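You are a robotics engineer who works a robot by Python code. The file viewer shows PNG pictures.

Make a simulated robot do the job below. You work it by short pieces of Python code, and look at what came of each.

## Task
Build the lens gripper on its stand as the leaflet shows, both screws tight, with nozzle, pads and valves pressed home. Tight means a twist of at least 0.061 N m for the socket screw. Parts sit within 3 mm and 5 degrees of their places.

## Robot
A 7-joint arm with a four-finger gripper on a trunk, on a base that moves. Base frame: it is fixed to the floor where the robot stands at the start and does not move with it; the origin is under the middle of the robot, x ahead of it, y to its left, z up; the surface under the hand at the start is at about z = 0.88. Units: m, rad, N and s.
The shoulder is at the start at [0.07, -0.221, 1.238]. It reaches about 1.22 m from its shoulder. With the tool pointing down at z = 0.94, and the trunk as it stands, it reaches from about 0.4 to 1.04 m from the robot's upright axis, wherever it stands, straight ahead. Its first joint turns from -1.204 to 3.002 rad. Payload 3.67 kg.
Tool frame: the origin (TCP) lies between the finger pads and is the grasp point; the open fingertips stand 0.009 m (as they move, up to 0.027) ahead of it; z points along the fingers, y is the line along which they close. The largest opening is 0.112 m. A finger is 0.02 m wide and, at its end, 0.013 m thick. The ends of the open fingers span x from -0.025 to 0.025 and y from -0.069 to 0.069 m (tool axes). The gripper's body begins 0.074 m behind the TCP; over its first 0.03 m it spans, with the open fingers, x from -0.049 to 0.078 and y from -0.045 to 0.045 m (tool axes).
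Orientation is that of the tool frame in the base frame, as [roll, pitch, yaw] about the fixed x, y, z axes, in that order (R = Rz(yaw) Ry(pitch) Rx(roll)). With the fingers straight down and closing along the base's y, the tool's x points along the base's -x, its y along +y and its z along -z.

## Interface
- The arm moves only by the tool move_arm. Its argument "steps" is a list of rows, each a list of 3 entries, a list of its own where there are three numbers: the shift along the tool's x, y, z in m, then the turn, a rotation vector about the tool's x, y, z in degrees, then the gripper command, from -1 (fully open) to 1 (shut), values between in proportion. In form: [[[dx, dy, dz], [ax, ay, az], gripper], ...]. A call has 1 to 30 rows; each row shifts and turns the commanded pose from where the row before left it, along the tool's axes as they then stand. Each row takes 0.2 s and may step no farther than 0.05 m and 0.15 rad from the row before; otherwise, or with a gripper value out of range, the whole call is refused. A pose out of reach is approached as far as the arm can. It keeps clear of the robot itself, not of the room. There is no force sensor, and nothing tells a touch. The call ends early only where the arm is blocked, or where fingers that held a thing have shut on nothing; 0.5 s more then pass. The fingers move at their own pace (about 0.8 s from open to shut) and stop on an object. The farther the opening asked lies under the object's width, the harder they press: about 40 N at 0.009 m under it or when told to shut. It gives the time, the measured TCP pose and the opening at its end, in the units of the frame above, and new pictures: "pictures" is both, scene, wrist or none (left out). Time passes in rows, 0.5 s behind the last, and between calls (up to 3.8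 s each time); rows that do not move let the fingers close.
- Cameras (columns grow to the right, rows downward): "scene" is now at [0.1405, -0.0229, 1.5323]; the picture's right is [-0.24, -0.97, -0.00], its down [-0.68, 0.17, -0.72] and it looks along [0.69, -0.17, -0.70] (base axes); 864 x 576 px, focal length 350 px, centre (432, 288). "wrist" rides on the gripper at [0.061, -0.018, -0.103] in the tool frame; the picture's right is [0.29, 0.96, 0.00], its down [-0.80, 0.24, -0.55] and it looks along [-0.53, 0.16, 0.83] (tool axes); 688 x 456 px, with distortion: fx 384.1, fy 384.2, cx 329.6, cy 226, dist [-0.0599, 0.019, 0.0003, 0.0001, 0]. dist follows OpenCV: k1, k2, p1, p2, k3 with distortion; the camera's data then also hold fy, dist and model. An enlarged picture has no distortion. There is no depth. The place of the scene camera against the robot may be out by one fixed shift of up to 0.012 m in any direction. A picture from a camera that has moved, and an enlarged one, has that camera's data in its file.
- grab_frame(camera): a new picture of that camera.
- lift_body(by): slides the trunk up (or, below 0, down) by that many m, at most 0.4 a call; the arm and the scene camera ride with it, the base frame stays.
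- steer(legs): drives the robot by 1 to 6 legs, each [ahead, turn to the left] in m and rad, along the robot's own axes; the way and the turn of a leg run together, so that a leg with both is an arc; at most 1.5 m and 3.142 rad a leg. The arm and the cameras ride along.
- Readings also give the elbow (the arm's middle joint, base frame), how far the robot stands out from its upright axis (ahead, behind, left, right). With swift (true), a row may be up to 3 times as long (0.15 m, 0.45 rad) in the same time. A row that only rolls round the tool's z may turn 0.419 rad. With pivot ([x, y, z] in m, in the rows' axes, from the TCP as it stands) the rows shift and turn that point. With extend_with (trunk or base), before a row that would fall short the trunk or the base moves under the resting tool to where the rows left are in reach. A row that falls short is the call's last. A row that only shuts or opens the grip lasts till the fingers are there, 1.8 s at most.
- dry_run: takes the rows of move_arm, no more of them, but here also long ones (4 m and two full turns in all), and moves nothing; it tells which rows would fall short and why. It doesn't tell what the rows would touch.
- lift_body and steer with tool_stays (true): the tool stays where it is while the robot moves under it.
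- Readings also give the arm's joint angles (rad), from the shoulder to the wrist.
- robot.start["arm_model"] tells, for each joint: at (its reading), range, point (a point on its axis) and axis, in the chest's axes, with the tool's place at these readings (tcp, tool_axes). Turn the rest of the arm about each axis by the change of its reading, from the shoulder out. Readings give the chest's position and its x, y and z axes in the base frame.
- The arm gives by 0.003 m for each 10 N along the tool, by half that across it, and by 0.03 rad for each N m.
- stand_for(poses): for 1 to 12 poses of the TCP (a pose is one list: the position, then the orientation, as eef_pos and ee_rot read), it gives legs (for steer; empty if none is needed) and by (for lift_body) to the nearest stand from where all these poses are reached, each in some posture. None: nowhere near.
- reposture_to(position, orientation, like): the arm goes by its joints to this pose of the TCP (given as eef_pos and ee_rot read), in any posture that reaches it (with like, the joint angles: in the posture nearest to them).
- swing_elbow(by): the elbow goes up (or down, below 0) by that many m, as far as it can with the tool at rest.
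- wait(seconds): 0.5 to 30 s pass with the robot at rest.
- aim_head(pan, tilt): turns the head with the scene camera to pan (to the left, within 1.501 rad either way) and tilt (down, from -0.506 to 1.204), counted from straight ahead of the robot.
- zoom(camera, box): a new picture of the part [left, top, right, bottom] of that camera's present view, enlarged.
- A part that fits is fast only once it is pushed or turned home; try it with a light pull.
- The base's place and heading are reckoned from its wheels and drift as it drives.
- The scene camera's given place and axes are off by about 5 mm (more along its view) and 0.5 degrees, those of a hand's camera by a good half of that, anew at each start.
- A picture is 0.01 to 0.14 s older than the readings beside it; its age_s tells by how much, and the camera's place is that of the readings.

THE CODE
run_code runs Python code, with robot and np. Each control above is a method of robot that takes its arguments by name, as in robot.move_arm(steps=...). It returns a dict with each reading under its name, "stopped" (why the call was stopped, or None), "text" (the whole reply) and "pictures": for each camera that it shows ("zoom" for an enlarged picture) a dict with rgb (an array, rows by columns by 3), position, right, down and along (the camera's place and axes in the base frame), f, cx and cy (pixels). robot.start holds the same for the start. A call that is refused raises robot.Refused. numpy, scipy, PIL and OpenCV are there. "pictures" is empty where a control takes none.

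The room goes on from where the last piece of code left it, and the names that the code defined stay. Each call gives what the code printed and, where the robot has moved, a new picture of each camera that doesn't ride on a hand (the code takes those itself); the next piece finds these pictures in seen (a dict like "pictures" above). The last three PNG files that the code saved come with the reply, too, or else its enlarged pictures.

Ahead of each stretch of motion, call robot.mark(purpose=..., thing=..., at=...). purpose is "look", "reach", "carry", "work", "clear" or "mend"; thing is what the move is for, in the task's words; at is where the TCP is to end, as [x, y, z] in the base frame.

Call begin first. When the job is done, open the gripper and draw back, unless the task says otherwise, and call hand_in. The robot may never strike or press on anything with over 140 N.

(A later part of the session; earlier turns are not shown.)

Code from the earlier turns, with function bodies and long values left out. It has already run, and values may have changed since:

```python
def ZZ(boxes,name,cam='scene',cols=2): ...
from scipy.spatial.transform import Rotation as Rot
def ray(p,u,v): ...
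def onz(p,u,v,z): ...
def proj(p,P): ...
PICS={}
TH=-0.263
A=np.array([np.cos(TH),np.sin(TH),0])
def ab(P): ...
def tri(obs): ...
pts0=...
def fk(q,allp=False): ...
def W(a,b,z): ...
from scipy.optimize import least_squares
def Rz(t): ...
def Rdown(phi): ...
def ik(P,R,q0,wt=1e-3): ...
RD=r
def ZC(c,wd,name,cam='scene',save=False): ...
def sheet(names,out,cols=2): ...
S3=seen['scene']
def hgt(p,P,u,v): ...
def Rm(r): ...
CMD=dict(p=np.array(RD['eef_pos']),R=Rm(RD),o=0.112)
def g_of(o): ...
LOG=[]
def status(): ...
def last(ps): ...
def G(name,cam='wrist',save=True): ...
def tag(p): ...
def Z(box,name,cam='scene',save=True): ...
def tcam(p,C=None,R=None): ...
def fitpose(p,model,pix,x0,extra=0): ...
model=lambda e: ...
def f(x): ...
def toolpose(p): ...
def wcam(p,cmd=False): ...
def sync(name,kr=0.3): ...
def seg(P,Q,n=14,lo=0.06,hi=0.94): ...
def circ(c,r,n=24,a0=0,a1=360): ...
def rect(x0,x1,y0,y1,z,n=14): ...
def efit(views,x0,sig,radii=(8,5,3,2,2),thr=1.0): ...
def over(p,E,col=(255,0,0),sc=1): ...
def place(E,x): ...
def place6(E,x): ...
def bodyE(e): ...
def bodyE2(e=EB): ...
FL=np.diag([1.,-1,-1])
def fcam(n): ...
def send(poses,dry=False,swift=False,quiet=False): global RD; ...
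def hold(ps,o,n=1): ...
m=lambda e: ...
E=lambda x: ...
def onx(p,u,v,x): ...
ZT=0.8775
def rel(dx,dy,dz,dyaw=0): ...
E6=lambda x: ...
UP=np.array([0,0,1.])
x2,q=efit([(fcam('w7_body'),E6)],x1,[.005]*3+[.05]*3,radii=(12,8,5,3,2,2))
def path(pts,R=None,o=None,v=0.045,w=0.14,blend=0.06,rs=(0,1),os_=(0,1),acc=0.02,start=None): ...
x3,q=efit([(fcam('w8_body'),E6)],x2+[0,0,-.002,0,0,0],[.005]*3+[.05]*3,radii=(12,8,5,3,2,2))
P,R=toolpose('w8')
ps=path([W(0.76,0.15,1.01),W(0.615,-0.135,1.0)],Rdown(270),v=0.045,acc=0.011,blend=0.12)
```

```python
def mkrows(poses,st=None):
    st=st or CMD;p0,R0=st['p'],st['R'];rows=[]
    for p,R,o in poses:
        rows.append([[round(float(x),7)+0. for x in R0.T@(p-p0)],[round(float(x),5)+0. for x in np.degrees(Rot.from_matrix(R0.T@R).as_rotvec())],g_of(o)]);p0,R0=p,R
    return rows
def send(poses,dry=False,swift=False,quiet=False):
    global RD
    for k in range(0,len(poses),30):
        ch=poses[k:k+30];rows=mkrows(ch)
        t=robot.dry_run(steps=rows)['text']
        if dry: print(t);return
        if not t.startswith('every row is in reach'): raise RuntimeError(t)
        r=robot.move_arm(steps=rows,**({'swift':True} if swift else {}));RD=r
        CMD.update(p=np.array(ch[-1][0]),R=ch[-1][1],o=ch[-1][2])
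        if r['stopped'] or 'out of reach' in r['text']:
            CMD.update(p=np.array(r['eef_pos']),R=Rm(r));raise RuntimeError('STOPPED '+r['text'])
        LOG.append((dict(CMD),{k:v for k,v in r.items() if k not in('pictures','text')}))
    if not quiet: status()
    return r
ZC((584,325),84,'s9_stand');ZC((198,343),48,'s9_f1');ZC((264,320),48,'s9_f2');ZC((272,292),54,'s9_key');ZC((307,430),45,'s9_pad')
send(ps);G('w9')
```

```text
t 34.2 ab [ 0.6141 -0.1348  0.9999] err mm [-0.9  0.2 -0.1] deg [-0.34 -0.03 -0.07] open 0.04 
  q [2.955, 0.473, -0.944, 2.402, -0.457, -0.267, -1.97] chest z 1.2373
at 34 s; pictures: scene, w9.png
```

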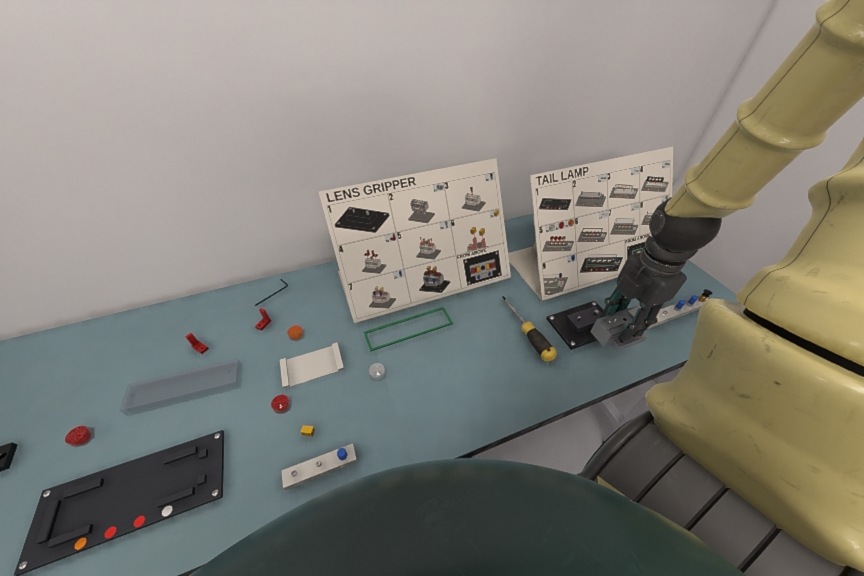

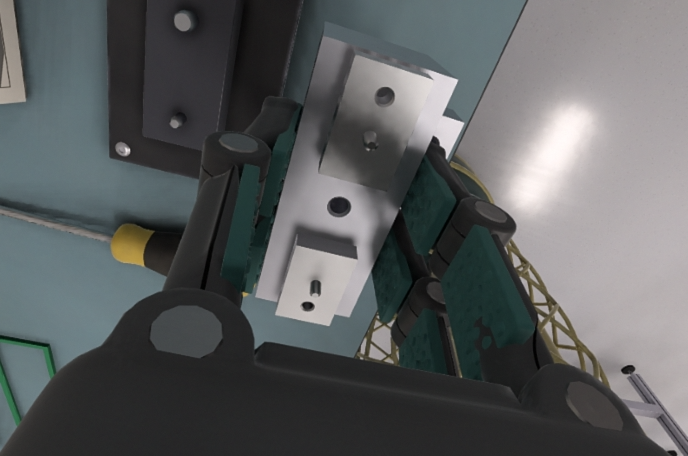

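```python
ZC((205,95),290,'w9_stand','wrist');ZC((600,322),108,'s10')
print(ab(toolpose('w9')[0]))
print([ab(onz(wcam('w9'),u,v,ZT+.038)) for u,v in[(183,20),(175,122)]])
PICS['w_stand0']['rd']={k:v for k,v in robot.start.items() if k not in('pictures','text')}
w0=wcam('w_stand0')
for n,(a_,b_) in pts0.items():
    h=dict(sc=.0105,pi=.038,bB=.028,bF=.028,pF=.008,pB=.008)[n[:2]]-(0.02 if n=='bFRb' else 0.008 if n=='pFRb' else 0)
    print(n,ab(onz(w0,*b_,ZT+h)))
sheet(['w9_stand','s10','s9_stand'],'a')
```

```text
[ 0.6144 -0.1344  1.0001]
[array([ 0.6953, -0.1645,  0.9155]), array([ 0.6945, -0.1159,  0.9155])]
scBL [ 0.7279 -0.0742  0.888 ]
scFL [ 0.6492 -0.0751  0.888 ]
scBR [ 0.7295 -0.1969  0.888 ]
scFR [ 0.6512 -0.1978  0.888 ]
pinS [ 0.6894 -0.1118  0.9155]
pinL [ 0.6898 -0.1604  0.9155]
bBL [ 0.708  -0.0954  0.9055]
bFL [ 0.6696 -0.0963  0.9055]
bFR [ 0.6699 -0.1765  0.9055]
bBR [ 0.7096 -0.1756  0.9055]
bFRb [ 0.6707 -0.1755  0.8855]
pFR [ 0.6429 -0.2062  0.8855]
pFRb [ 0.6428 -0.207   0.8775]
pBR [ 0.7379 -0.2053  0.8855]
pBL [ 0.7353 -0.0657  0.8855]
pFL [ 0.6404 -0.0672  0.8855]
at 34 s; pictures: a.png
```

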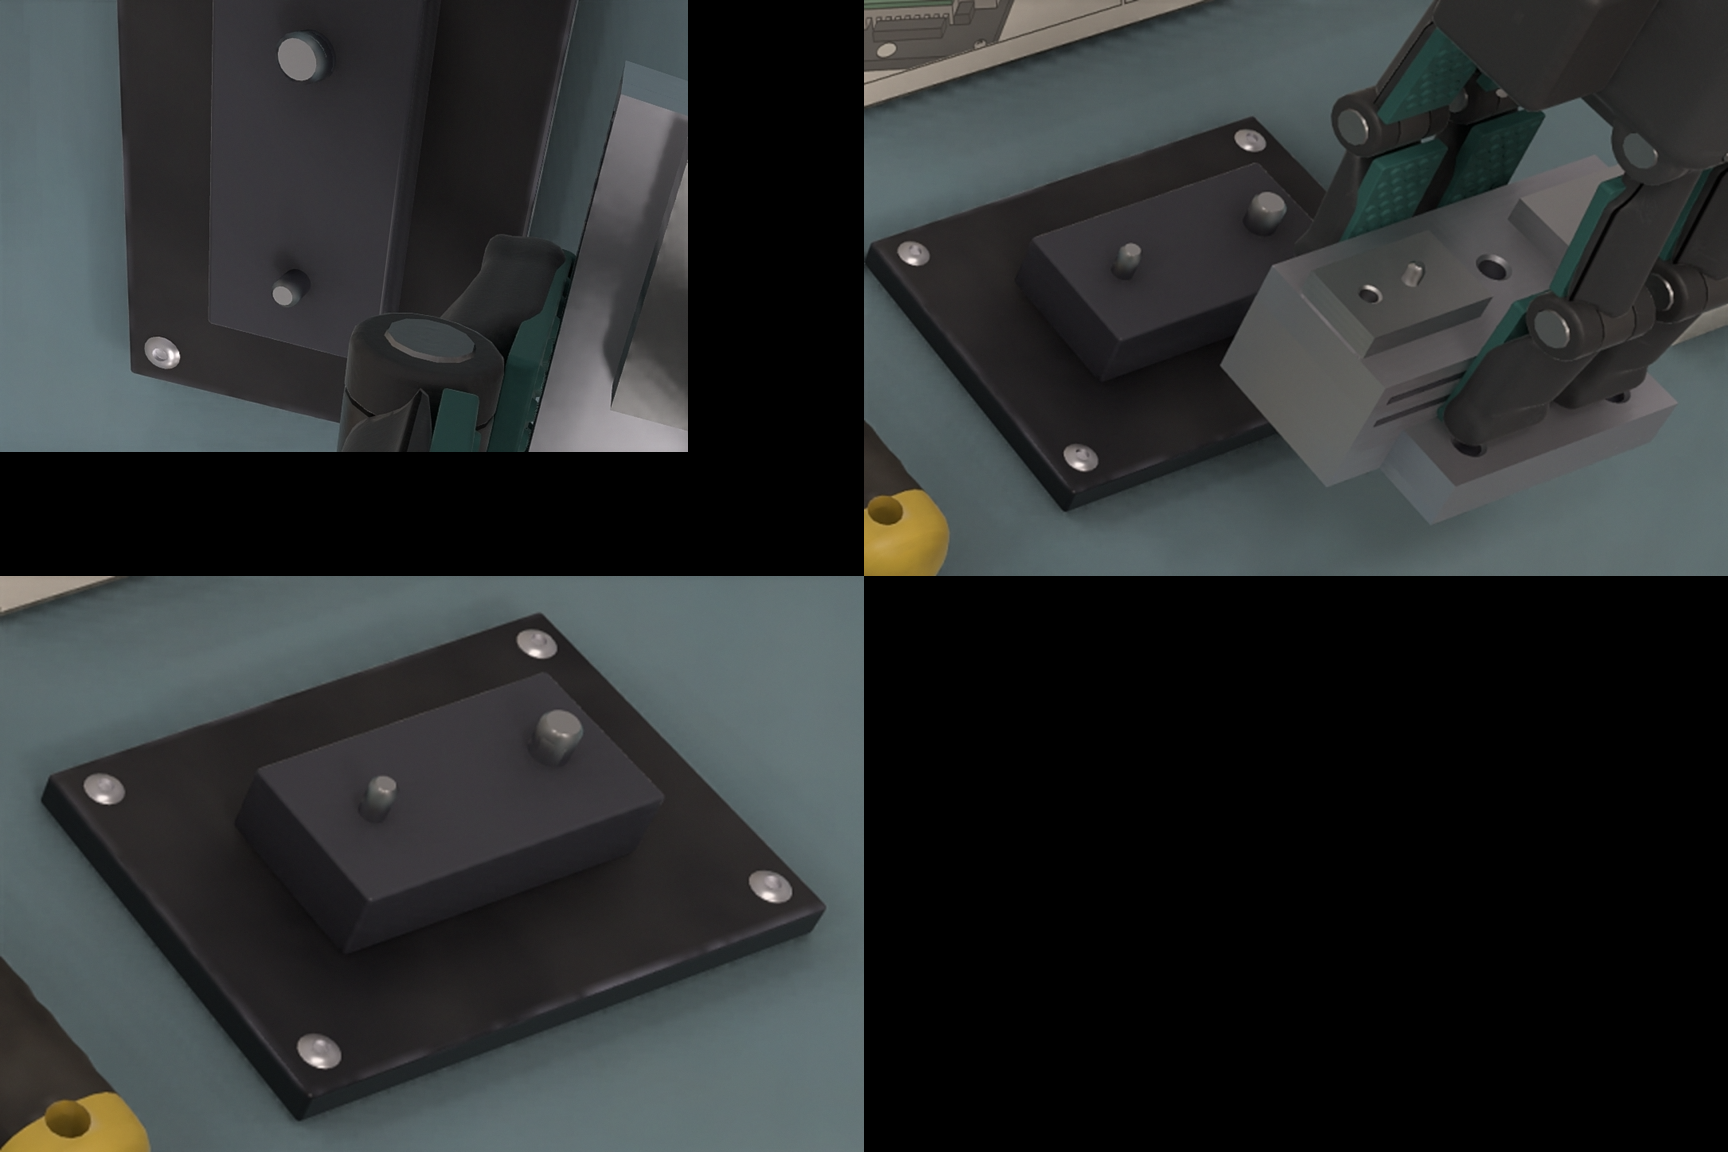

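```python
sync('w9',0.5)
send(path([W(0.693,-0.14,0.988),W(0.695,-0.1398,0.969)],Rdown(270.7),acc=0.011))
G('w10');ZC((330,130),430,'w10_z','wrist');ZC((584,320),90,'s11');sheet(['w10_z','s11'],'a')
```

```text
t 36.1 ab [ 0.6942 -0.1406  0.9702] err mm [-0.8 -0.8  1.2] deg [ 0.12 -0.09 -0.14] open 0.04 
  q [2.826, 0.545, -0.787, 2.257, -0.431, -0.304, -1.906] chest z 1.2373
at 36 s; pictures: scene, w10.png, a.png
```

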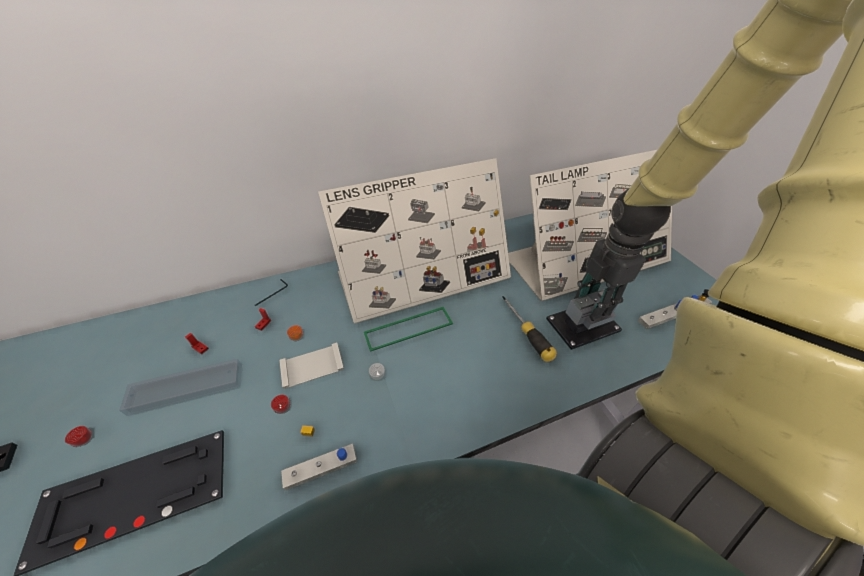

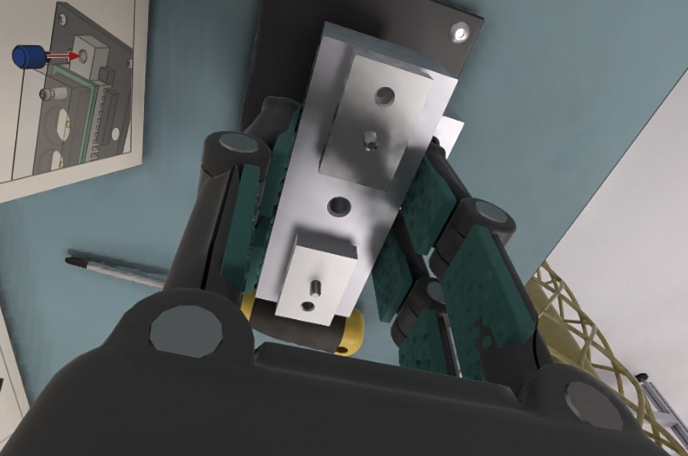

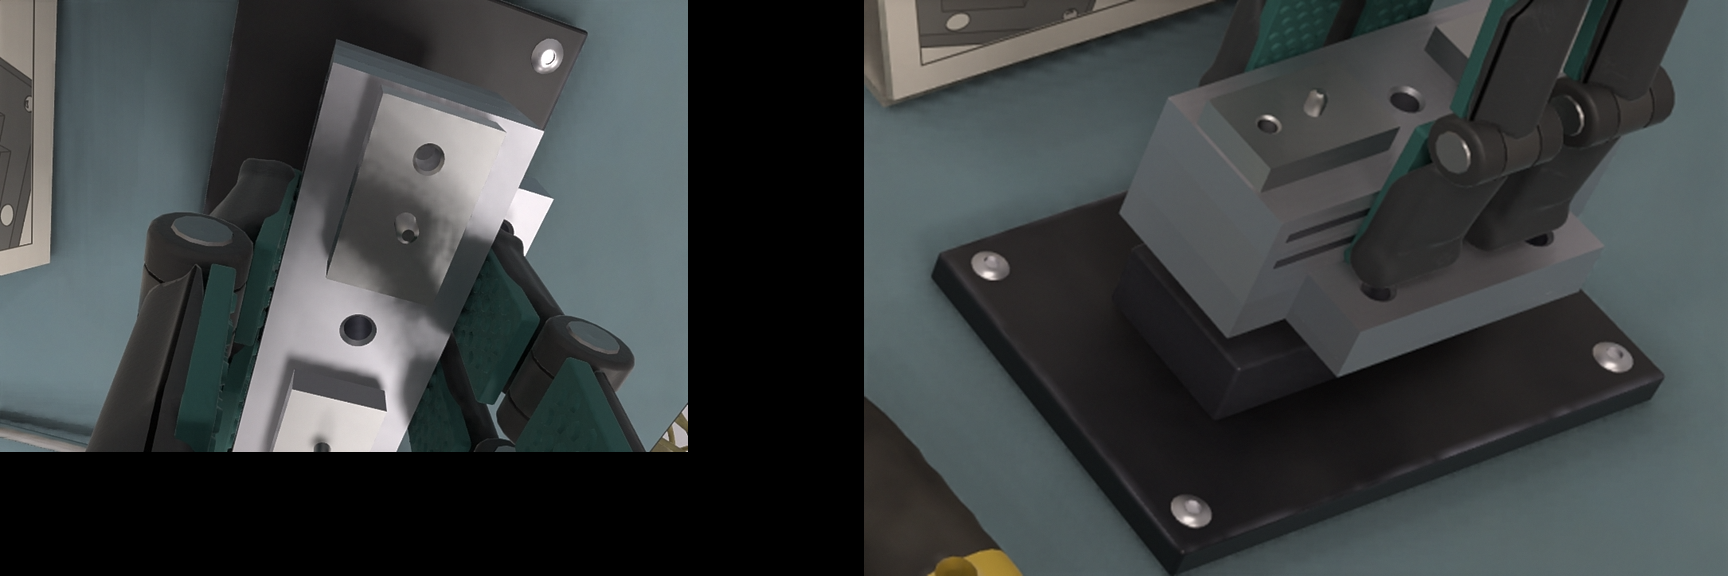

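```python
def st_full(d): # d: plate hx,hy,h; block hx,hy,h; pin x,h,rS,rL ; z=0 at block top
    return dict(pB=seg((-d[0],d[1],-d[5]),(d[0],d[1],-d[5]),30),pF=seg((-d[0],-d[1],-d[5]),(d[0],-d[1],-d[5]),30),pL=seg((-d[0],-d[1],-d[5]),(-d[0],d[1],-d[5]),24),pR=seg((d[0],-d[1],-d[5]),(d[0],d[1],-d[5]),24),
     pFb=seg((-d[0],-d[1],-d[5]-d[2]),(d[0],-d[1],-d[5]-d[2]),30),pLb=seg((-d[0],-d[1],-d[5]-d[2]),(-d[0],d[1],-d[5]-d[2]),24),pRb=seg((d[0],-d[1],-d[5]-d[2]),(d[0],d[1],-d[5]-d[2]),24),
     bB=seg((-d[3],d[4],0),(d[3],d[4],0),20),bL=seg((-d[3],-d[4],0),(-d[3],d[4],0)),bR=seg((d[3],-d[4],0),(d[3],d[4],0)),bLb=seg((-d[3],-d[4],-d[5]),(-d[3],d[4],-d[5])),bFb=seg((-d[3],-d[4],-d[5]),(d[3],-d[4],-d[5]),20),
     pins=np.vstack([circ((-d[6],0,d[7]),d[8],16),circ((d[6],0,d[7]),d[9],20)]))
d0=np.array([70,47.5,8,40,20,20,24,10,2.2,3.9])/1000
def pick(D,*ks): return np.vstack([D[k] if isinstance(k,str) else D[k[0]][k[1]:k[2]] for k in ks])
# initial poses by points
xs9,e=fitpose(PICS['s9_stand'],lambda e:[(-.024,0,.01),(.024,0,.01),(-.07,-.0475,-.028),(.07,-.0475,-.02),(.07,.0475,-.02),(-.07,.0475,-.028)],[(385,207),(562,146),(300,546),(826,331),(542,36),(41,225)],np.r_[W(.7,-.15,.9),TH+np.radians(270)]);print(ab(xs9[:3]),np.degrees(xs9[3]-TH),e)
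xw9=np.r_[W(.6949,-.1402,.9055),TH+np.radians(270.9)];xw0=np.r_[W(.6896,-.1361,.9055),TH+np.radians(270.7)]
V=[(PICS['s9_stand'],lambda x:place6(pick(st_full(x[:10]),'pB','pR','pFb','pLb','bB','bR','bLb','bFb'),x[10:16])),
   (wcam('w9_stand'),lambda x:place6(pick(st_full(x[:10]),('pB',0,21),('pL',10,24),('pFb',10,23),('bB',0,18),('bL',4,14),('bFb',4,19),'pins'),x[16:22])),
   (w0,lambda x:place6(pick(st_full(x[:10]),'pB','pL','pFb','pRb','bB','bL','bFb','pins'),x[22:28]))]
xx,q=efit(V,np.r_[d0,xs9,0,0,xw9,0,0,xw0,0,0],[.00005]+[.0005]*9+([.005]*3+[.02,.01,.01])*3,radii=(8,5,3,2,2))
print(xx[:10]*1000,q)
for k in(10,16,22): print(ab(xx[k:k+3]),np.degrees(xx[k+3]-TH),np.degrees(xx[k+4:k+6]))
DS=xx[:10].copy();XS9=xx[10:16].copy()
ims=[over(p,E(xx)) for p,E in V]
Es=lambda x:place(pick(st_full(DS),('pB',15,28),('pR',0,9),('pF',24,30)),x)
xt,q=efit([(fcam('w10_z'),Es)],[0,0,-.0645,0],[.005]*3+[.03],radii=(12,8,5,3,2,2));print('stand in tool',xt[:3]*1000,np.degrees(xt[3]),q)
ims.append(over(fcam('w10_z'),Es(xt)));sheet(ims,'a')
# scene: body against stand
xs,q=efit([(PICS['s11'],lambda x:place6(pick(st_full(DS),('pB',0,10),('pR',0,5),'pFb','pLb','bLb'),x))],XS9,[.001]*3+[.002]*3);print(q)
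xb,e=fitpose(PICS['s11'],lambda e:[(-.05,.02,0),(-.05,.02,-.04),(-.05,-.02,-.04),(-.034,-.038,-.04),(.034,-.038,-.024),(0,0,0),(-.041,0,.008),(-.049,-.011,0)],[(305,98),(256,215),(365,335),(474,377),(739,244),(543,99),(404,124),(397,192)],xs[:4]+[0,0,.06,0])
print('body rel. stand',Rz(xs[3]).T@(xb[:3]-xs[:3])*1000,np.degrees(xb[3]-xs[3]),e)
```

```text
[ 0.6991 -0.1482  0.9087] 270.306236545493 [ 0.2  3.5  0.4  2.4 -1.6 -1.6  1.5 -2.6 -0.5 -1.1 -0.  -0.7]
[69.9816 48.1057  9.764  39.6739 19.7745 20.7377 24.2269  9.2221  2.0942  3.629 ] (468, 0.21)
[ 0.7024 -0.1527  0.9042] 270.00050724706796 [0.193  0.3017]
[ 0.6947 -0.1396  0.9074] 270.83398079647066 [0.1223 0.4353]
[ 0.6909 -0.133   0.8998] 270.7749428823196 [ 0.392  -0.6349]
stand in tool [ -1.8626  -0.548  -63.497 ] 0.3741706048935218 (24, 0.01)
(82, 0.04)
body rel. stand [-1.3125 -1.8092 59.3159] 0.17903991294782087 [-0.3  0.3  0.6 -2.6 -0.3  2.1 -0.1 -2.   1.1 -0.1 -0.9 -0.3  0.7  1.  -0.9  1.5]
at 36 s; pictures: a.png
```

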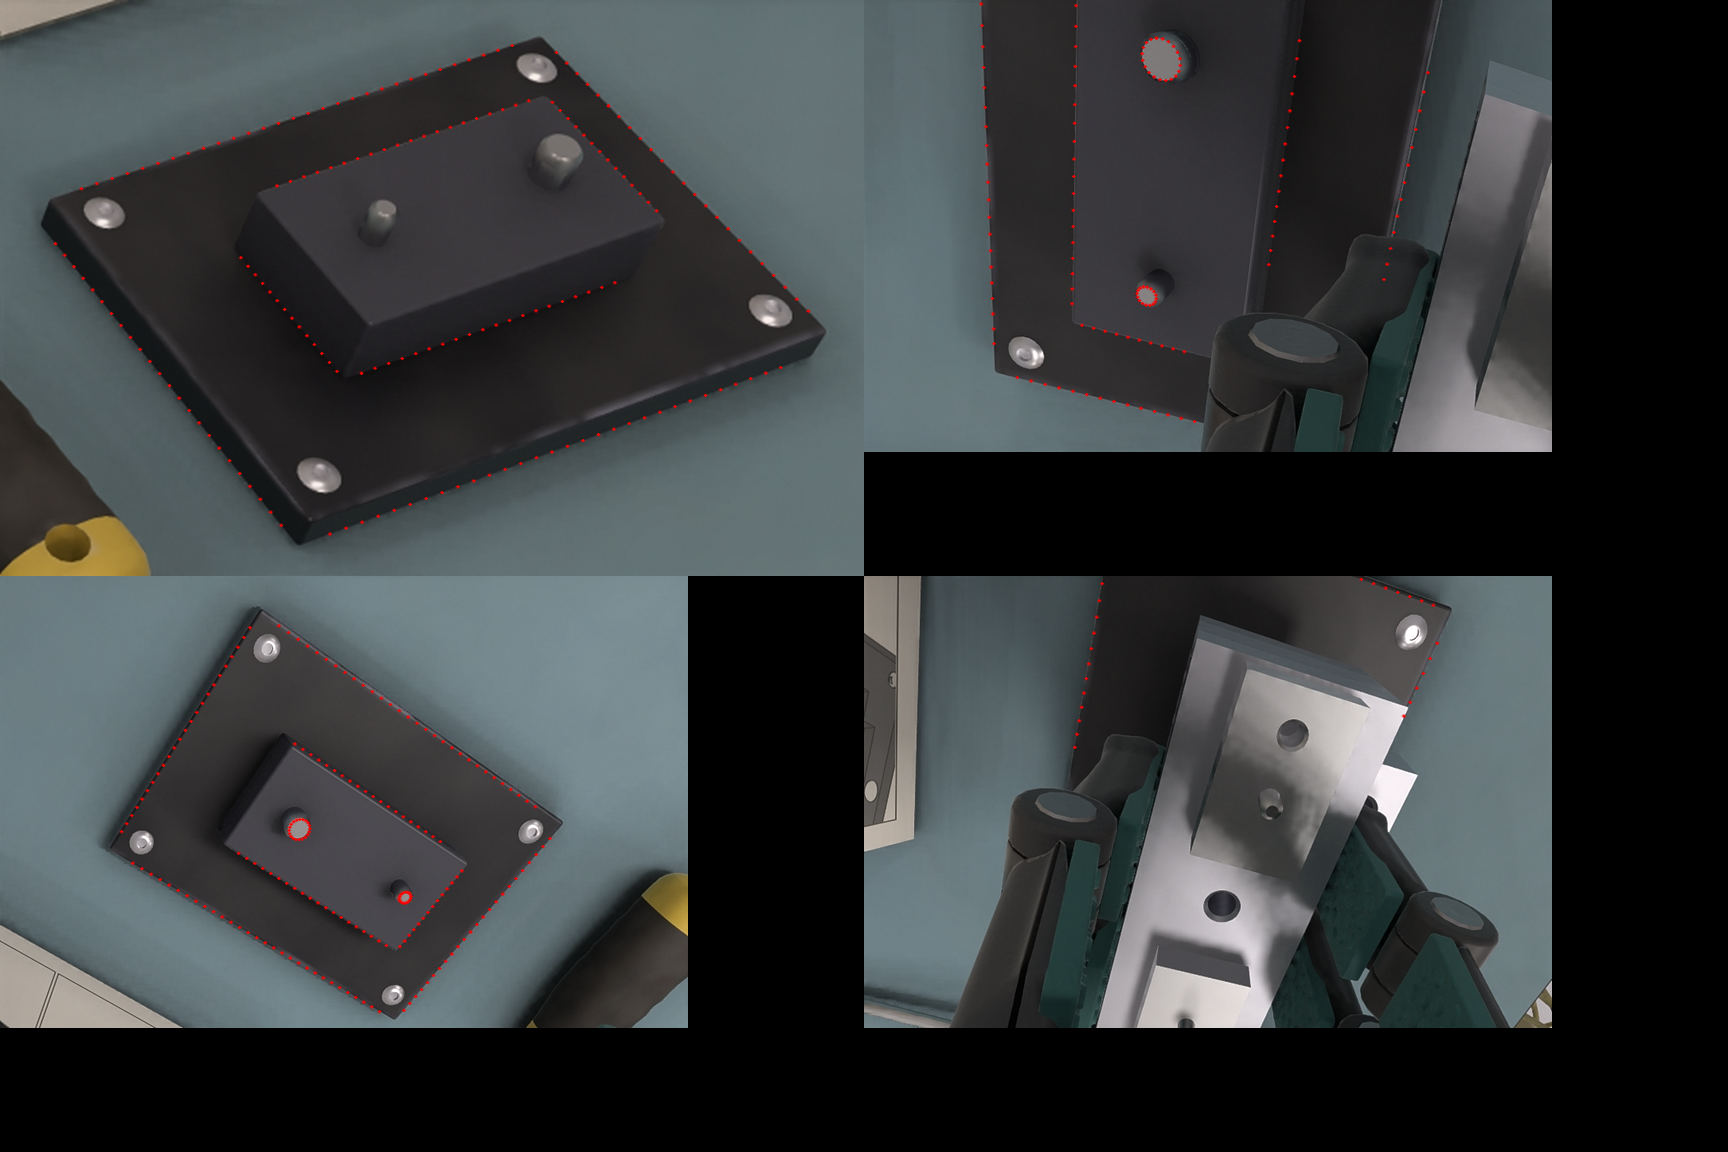

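```python
P1,R=rel(-0.0017,-0.0001,-0.004);P2,_=rel(-0.0017,-0.0001,-0.012)
send([(P1,R,0),((P1+P2)/2,R,0),(P2,R,0)])
ZC((330,130),430,'w11_z','wrist');ZC((584,320),90,'s12')
xt,q=efit([(fcam('w11_z'),Es)],[0,0,-.0515,0],[.005]*3+[.03],radii=(12,8,5,3,2,2));print('stand in tool',xt[:3]*1000,np.degrees(xt[3]),q)
x4,q=efit([(fcam('w11_z'),E6)],x3,[.005]*3+[.05]*3,radii=(12,8,5,3,2,2));print(x4[:3]*1000,np.degrees(x4[3:]),q)
sheet([over(fcam('w11_z'),Es(xt)),'s12'],'a')
```

```text
t 37.2 ab [ 0.6938 -0.1401  0.9567] err mm [-1.1 -2.  -0.3] deg [ 0.11  0.02 -0.14] open 0.04 
  q [2.794, 0.557, -0.777, 2.257, -0.436, -0.274, -1.899] chest z 1.2373
stand in tool [ -0.1935  -0.384  -49.1384] 0.3057205939919875 (23, 0.03)
[ 0.509  0.145 -6.963] [ 0.2134 -0.1983 -0.1062] (238, 0.24)
at 37 s; pictures: scene, a.png
```

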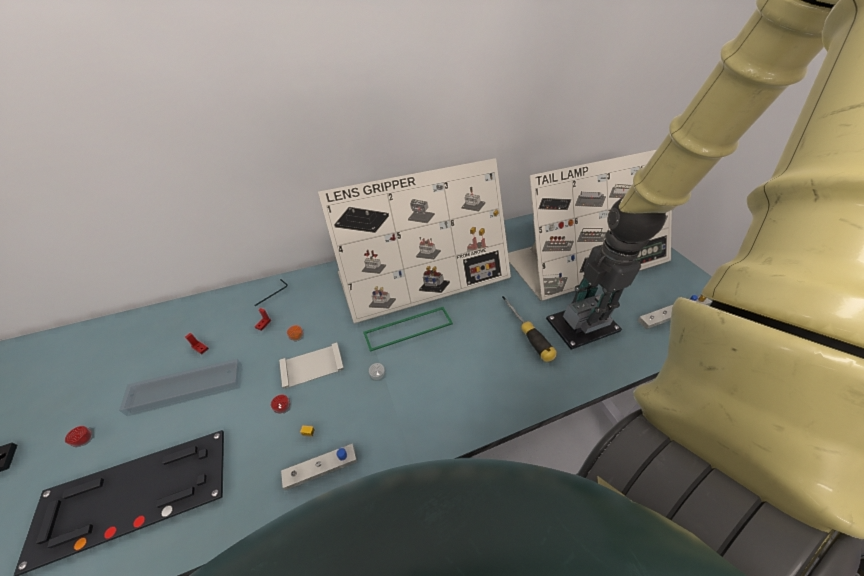

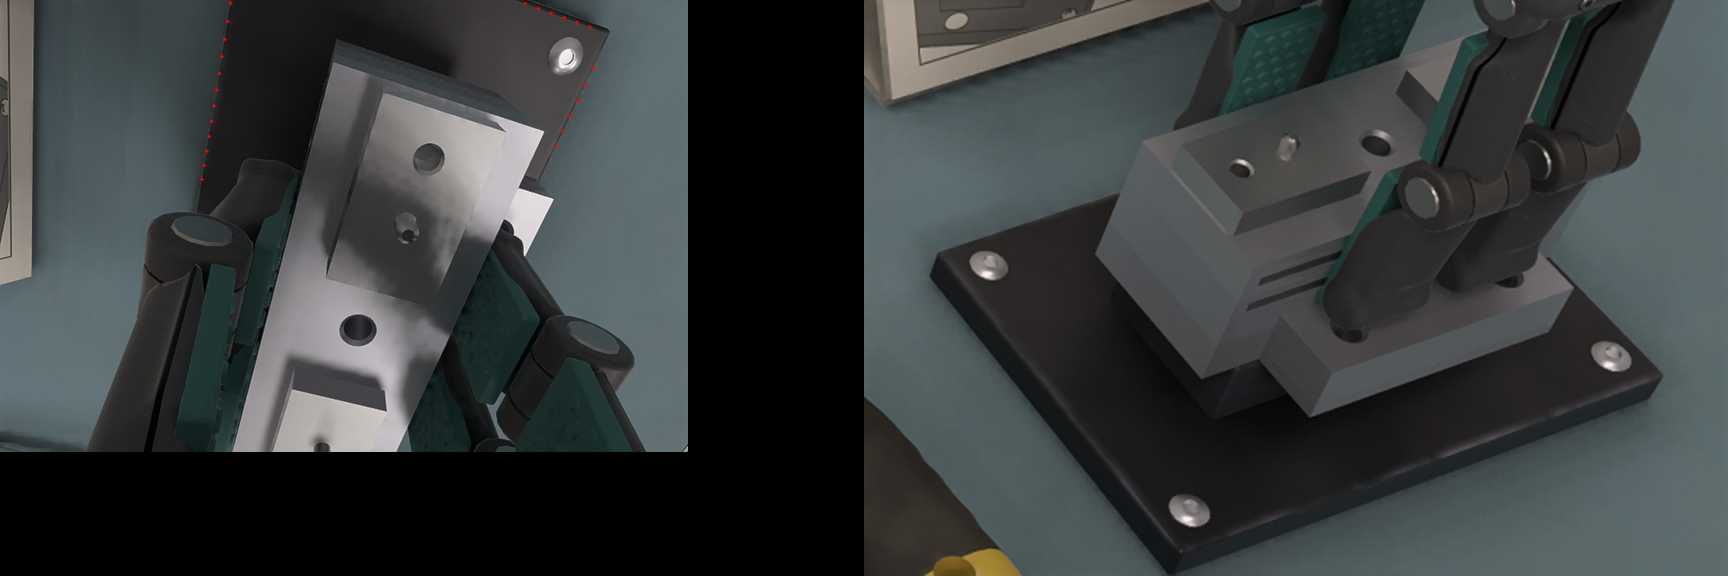

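```python
P1,R=rel(0,0,-0.0025);P2,_=rel(0,0,-0.0045)
send([(P1,R,0),(P2,R,0)])
ZC((330,130),430,'w12_z','wrist');ZC((584,320),90,'s13')
xt,q=efit([(fcam('w12_z'),Es)],[0,0,-.0465,0],[.005]*3+[.03],radii=(12,8,5,3,2,2));print('stand in tool',xt[:3]*1000,np.degrees(xt[3]),q)
x4,q=efit([(fcam('w12_z'),E6)],x3,[.005]*3+[.05]*3,radii=(12,8,5,3,2,2));print(x4[:3]*1000,np.degrees(x4[3:]),q)
print(ab(toolpose('w12_z')[0]),ab(toolpose('w11_z')[0]))
XST=np.r_[W(.6944,-.1402,.9075),TH+np.radians(270.8)]
XB0=np.r_[W(1.0061,.7737,.9175),TH+np.radians(154.25)]
obs=[('s3_body',place(np.array(P),XB0),uv) for P,uv in[((0,0,0),(395,239)),((.05,-.02,0),(161,412)),((.05,.02,-.04),(436,529)),((-.05,.02,-.04),(696,184)),((-.05,.02,0),(610,79))]]
obs+=[('s9_stand',place(np.array(P),XST),proj(PICS['s9_stand'],place6(np.array(P),XS9))) for P in[(-.07,-.048,-.02),(.07,-.048,-.02),(.07,.048,-.02),(-.07,.048,-.02)]]
P9,R9=toolpose('w9')
obs+=[('s10',P9+R9@FL@place6(np.array(P),x3),uv) for P,uv in[((0,0,0),(629,266)),((-.05,.02,-.04),(357,367)),((-.034,-.038,-.04),(568,525))]]
RS0=np.column_stack([S3['right'],S3['down'],S3['along']]);RS0=Rot.from_matrix(RS0).as_matrix()
f=lambda x:np.r_[np.concatenate([(proj(tcam(n,S3['position']+x[:3],Rot.from_rotvec(x[3:]).as_matrix()@RS0),P)-uv)/3 for n,P,uv in obs]),x[:3]/.01,x[3:]/.01]
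s=least_squares(f,np.zeros(6),x_scale=1e-3);print(s.x,s.fun.round(1))
SC=dict(C=S3['position']+s.x[:3],R=Rot.from_rotvec(s.x[3:]).as_matrix()@RS0)
def scam(n): return tcam(n,SC['C'],SC['R'])
p=scam('s4_rack')
c1=onz(p,999-864,490,ZT);c2=onz(p,911-864,406,ZT);print(ab(c1),ab(c2),hgt(p,c1,1024-864,455)-ZT)
zr=hgt(p,c1,1024-864,455)
for n,(u,v),(u2,v2) in[('s1',(1043,389),(1053,368)),('s2',(1167,343),(1178,322)),('v1',(1289,297),(1340,228)),('v2',(1406,253),(1461,184)),('noz',(1520,212),(1585,135))]:
    c=onz(p,u-864,v,zr);print(n,ab(c),hgt(p,c,u2-864,v2)-zr)
sheet([over(fcam('w12_z'),Es(xt)),'s13'],'a')
```

```text
t 37.8 ab [ 0.6931 -0.1385  0.9551] err mm [-1.7 -0.4  2.6] deg [ 0.06  0.15 -0.2 ] open 0.04 
  q [2.789, 0.559, -0.775, 2.255, -0.436, -0.272, -1.897] chest z 1.2375
stand in tool [ -0.3205  -0.3661 -48.1304] 0.3164886421163661 (24, 0.09)
[ 0.5321  0.0655 -6.8982] [ 0.2451 -0.0183 -0.0187] (238, 0.01)
[ 0.6941 -0.1395  0.9549] [ 0.6936 -0.1399  0.9566]
[-0.0047  0.0095 -0.0041 -0.0047  0.0049  0.0084] [ 0.  -0.3 -0.2  0.2  0.9  0.1 -0.4  0.2 -0.  -0.3 -0.1  1.4  0.3  0.5 -0.6 -0.9 -1.2 -0.2  0.9  0.3  0.3 -0.9  0.1 -0.4 -0.5  0.9 -0.4 -0.5  0.5
  0.8]
[ 0.6317 -0.2736  0.8775] [ 0.6598 -0.2729  0.8775] 0.013609483633560626
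s1 [ 0.646  -0.2935  0.8911] 0.007266629109030864
s2 [ 0.6465 -0.3335  0.8911] 0.007311100499292733
v1 [ 0.6472 -0.3741  0.8911] 0.025458028961122148
v2 [ 0.6479 -0.414   0.8911] 0.02571610916623679
noz [ 0.6481 -0.4533  0.8911] 0.028813050710290278
at 38 s; pictures: scene, a.png
```

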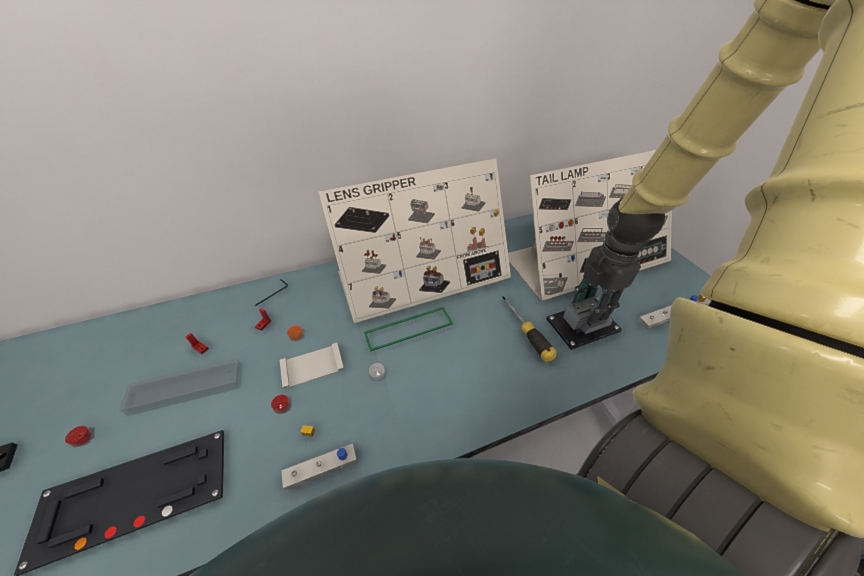

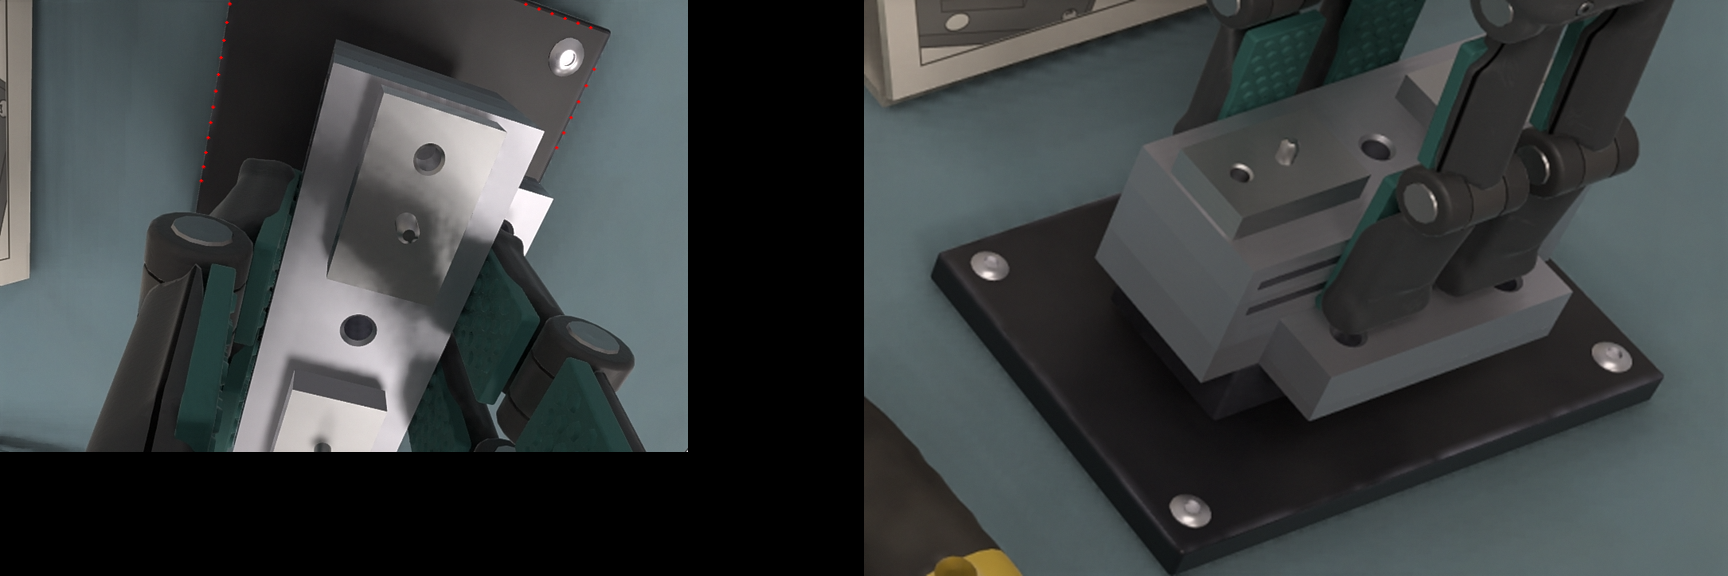

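```python
robot.mark(purpose='reach',thing='nozzle',at=list(W(0.648,-0.4533,0.93)))
ps=[(CMD['p']+UP*0.002,CMD['R'],0.056)];ps=hold(ps,0.056,1)
c=ab(CMD['p'])
ps+=path([W(c[0],c[1],1.025),W(0.648,-0.42,1.0),W(0.648,-0.4533,0.962)],Rdown(270.7),0.04,start=last(ps),os_=(0.3,0.9),blend=0.04)
send(ps);G('w13');ZC((335,150),200,'w13_noz','wrist');ZC((700,290),90,'s14');sheet(['w13_noz','s14'],'a')
```

```text
t 41.1 ab [ 0.6458 -0.4585  0.9559] err mm [-2.2 -5.2 -6.1] deg [0.51 0.44 0.04] open 0.041 
  q [2.878, 0.778, -1.154, 1.733, -0.082, -0.588, -2.616] chest z 1.2409
at 41 s; pictures: scene, w13.png, a.png
```

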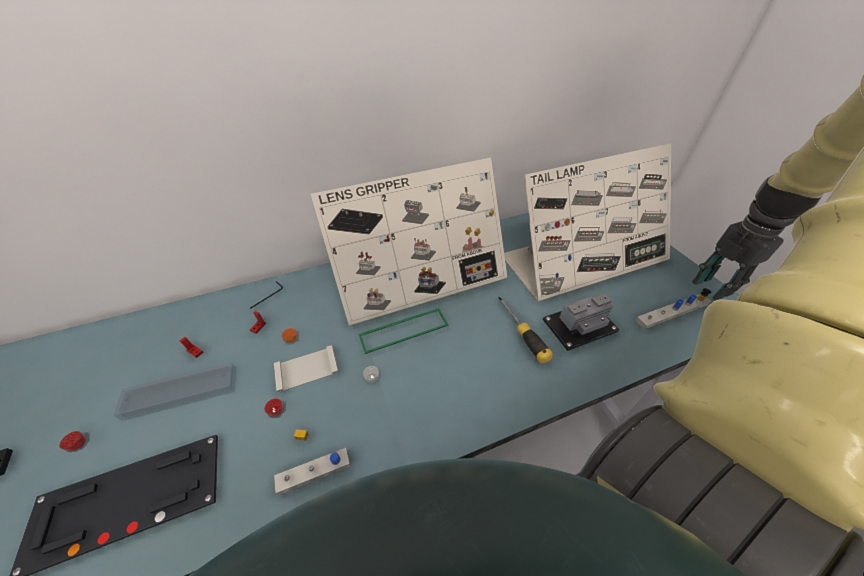

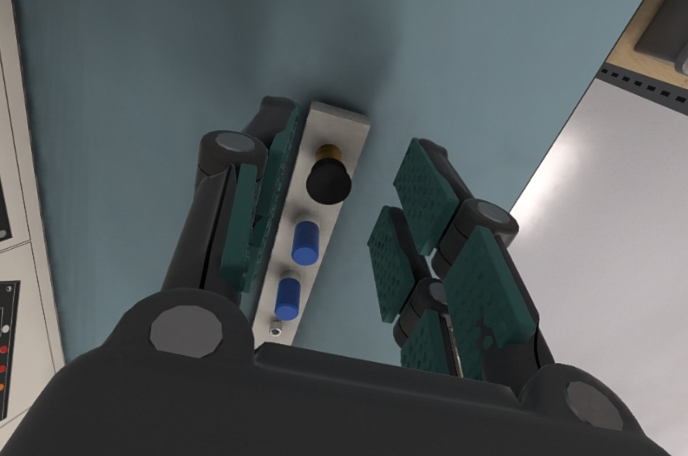

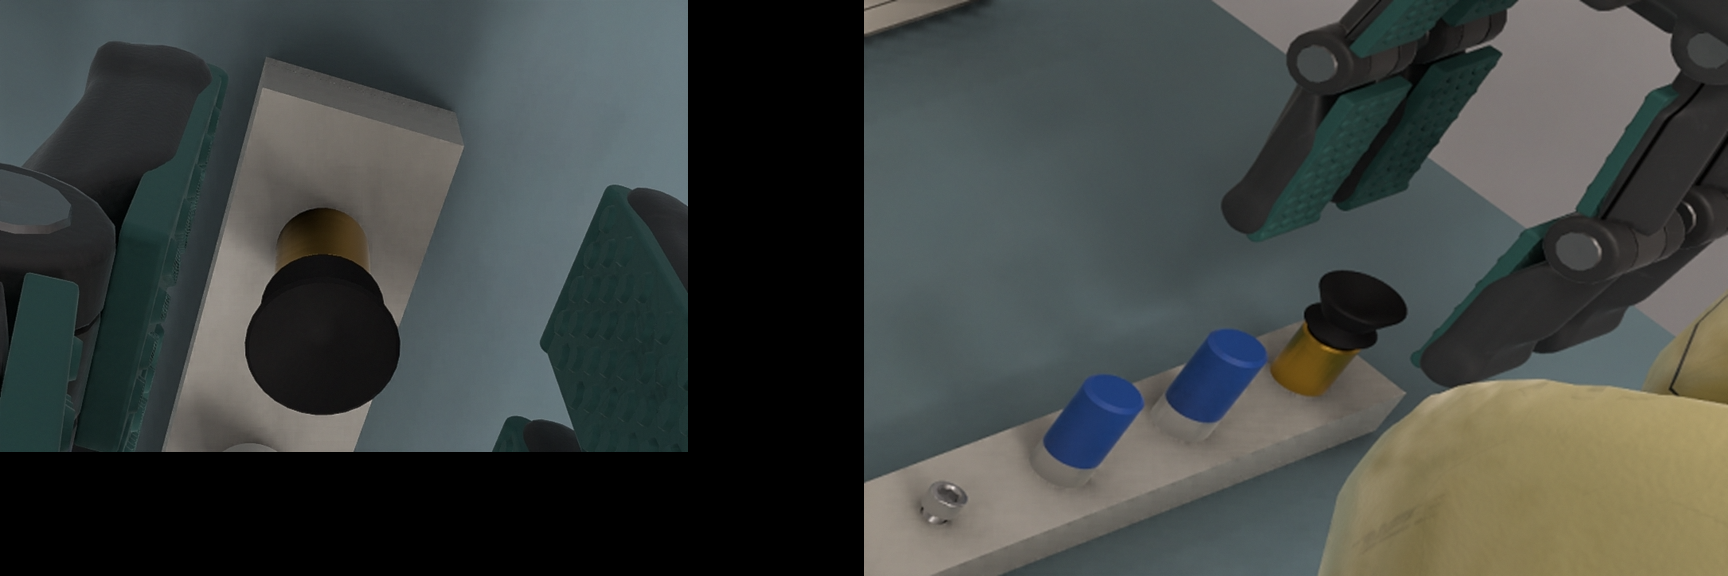

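```python
print(RD['text'])
print(ab(PICS['w13']['position']),ab(PICS['w13_noz']['position']),seen['scene']['position'],S3['position'])
p=G('w14',save=False);print(ab(p['position']))
RD=robot.wait(seconds=0.5);print(RD['text']);status()
p=G('w14');print(ab(p['position']))
```

```text
clock: 41.1
eef_pos: [0.5044, -0.6106, 0.9559]
ee_rot: [3.134, 0.009, -1.821]
opening: 0.041
joint angles: [2.878, 0.778, -1.154, 1.733, -0.082, -0.588, -2.616]
elbow: [0.4325, -0.2988, 1.5691]
joints allow a turn about the tool's z of: [6.283, -0.524]
trunk travel left (down, up): [-0.686, 0.154]
robot x, y, heading: [0.3139, 0.3262, -0.085]
stands out: [0.335, 0.28, 0.301, 1.003]
chest position: [0.3112, 0.3008, 1.2409]
chest axes: [[0.9961, -0.0881, -0.0003], [0.0881, 0.9959, 0.0185], [-0.0014, -0.0185, 0.9998]]
head pan, tilt: [-0.55, 0.799]
[ 0.6667 -0.5192  1.06  ] [ 0.6667 -0.5192  1.06  ] [0.434  0.2364 1.5307] [0.4363 0.2641 1.53  ]
[ 0.6667 -0.5192  1.06  ]
clock: 41.6
eef_pos: [0.5057, -0.6054, 0.9614]
ee_rot: [3.137, 0.0, -1.826]
opening: 0.041
joint angles: [2.883, 0.754, -1.157, 1.765, -0.08, -0.572, -2.611]
elbow: [0.4297, -0.2915, 1.5773]
trunk travel left (down, up): [-0.686, 0.154]
robot x, y, heading: [0.314, 0.3262, -0.084]
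stands out: [0.335, 0.28, 0.301, 0.997]
chest position: [0.3106, 0.2969, 1.2403]
chest axes: [[0.9961, -0.088, -0.0002], [0.088, 0.9959, 0.0221], [-0.0017, -0.0221, 0.9998]]
head pan, tilt: [-0.55, 0.799]
t 41.6 ab [ 0.6457 -0.4531  0.9614] err mm [-2.3  0.2 -0.6] deg [-0.    0.26 -0.25] open 0.041 
  q [2.883, 0.754, -1.157, 1.765, -0.08, -0.572, -2.611] chest z 1.2403
[ 0.6654 -0.5133  1.0658]
at 42 s; pictures: scene, w14.png
```

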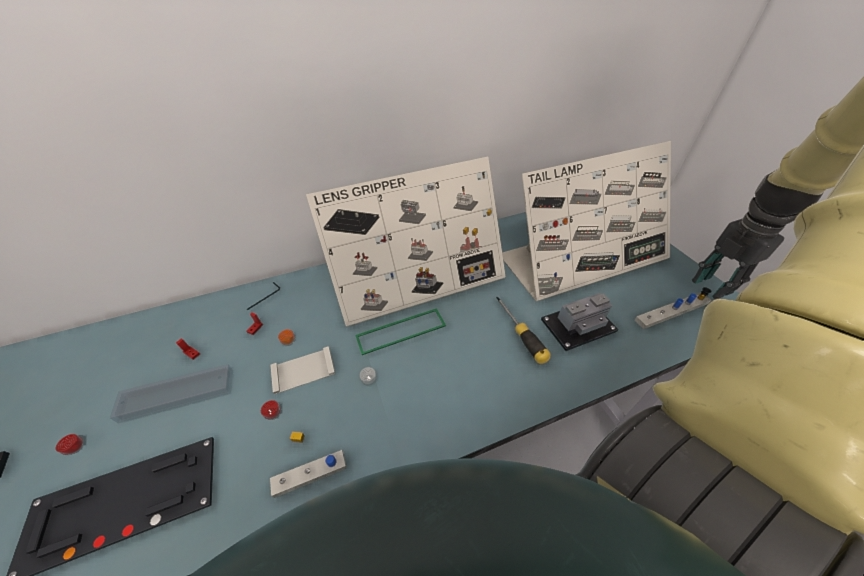

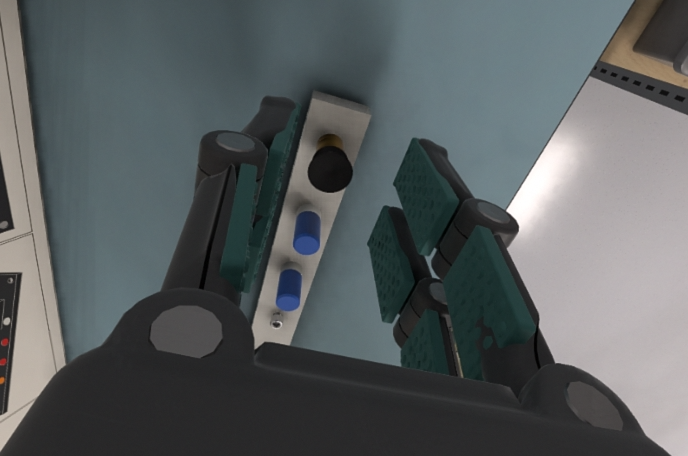

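```python
RD=robot.wait(seconds=0.5);print(RD['chest position'],RD['chest axes']);status()
ZC((335,150),200,'w15_noz','wrist');ZC((300,260),200,'w15_rack','wrist');sheet(['w15_noz','w15_rack'],'a')
for c,r in LOG: print(r['clock'],r['chest axes'][2],r['stands out'])
```

```text
[0.3114, 0.3046, 1.2396] [[0.9961, -0.0879, -0.0002], [0.0879, 0.996, 0.0155], [-0.0012, -0.0154, 0.9999]]
t 42.1 ab [ 0.6447 -0.45    0.9625] err mm [-3.3  3.3  0.5] deg [-0.12  0.26 -0.14] open 0.041 
  q [2.882, 0.764, -1.155, 1.751, -0.082, -0.581, -2.613] chest z 1.2396
15.3 [0.0002, 0.0, 1.0] [0.915, 0.28, 0.3, 0.305]
17.5 [0.0003, 0.0, 1.0] [0.912, 0.28, 0.306, 0.305]
18.9 [0.0002, -0.0001, 1.0] [0.911, 0.28, 0.307, 0.306]
20.3 [0.0011, 0.0007, 1.0] [0.854, 0.28, 0.3, 0.3]
21.8 [0.0001, 0.0002, 1.0] [0.91, 0.28, 0.31, 0.305]
23.9 [0.0001, -0.0001, 1.0] [0.91, 0.28, 0.309, 0.306]
25.0 [0.0007, 0.0001, 1.0] [0.911, 0.28, 0.309, 0.305]
29.6 [0.0002, -0.0008, 1.0] [0.514, 0.28, 0.3, 0.545]
34.2 [0.0, -0.0008, 1.0] [0.365, 0.28, 0.3, 0.678]
36.1 [0.0, -0.0008, 1.0] [0.442, 0.28, 0.3, 0.699]
37.2 [0.0002, -0.001, 1.0] [0.442, 0.28, 0.3, 0.697]
37.8 [-0.0001, -0.0007, 1.0] [0.442, 0.28, 0.3, 0.697]
41.1 [-0.0014, -0.0185, 0.9998] [0.335, 0.28, 0.301, 1.003]
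at 42 s; pictures: scene, a.png
```

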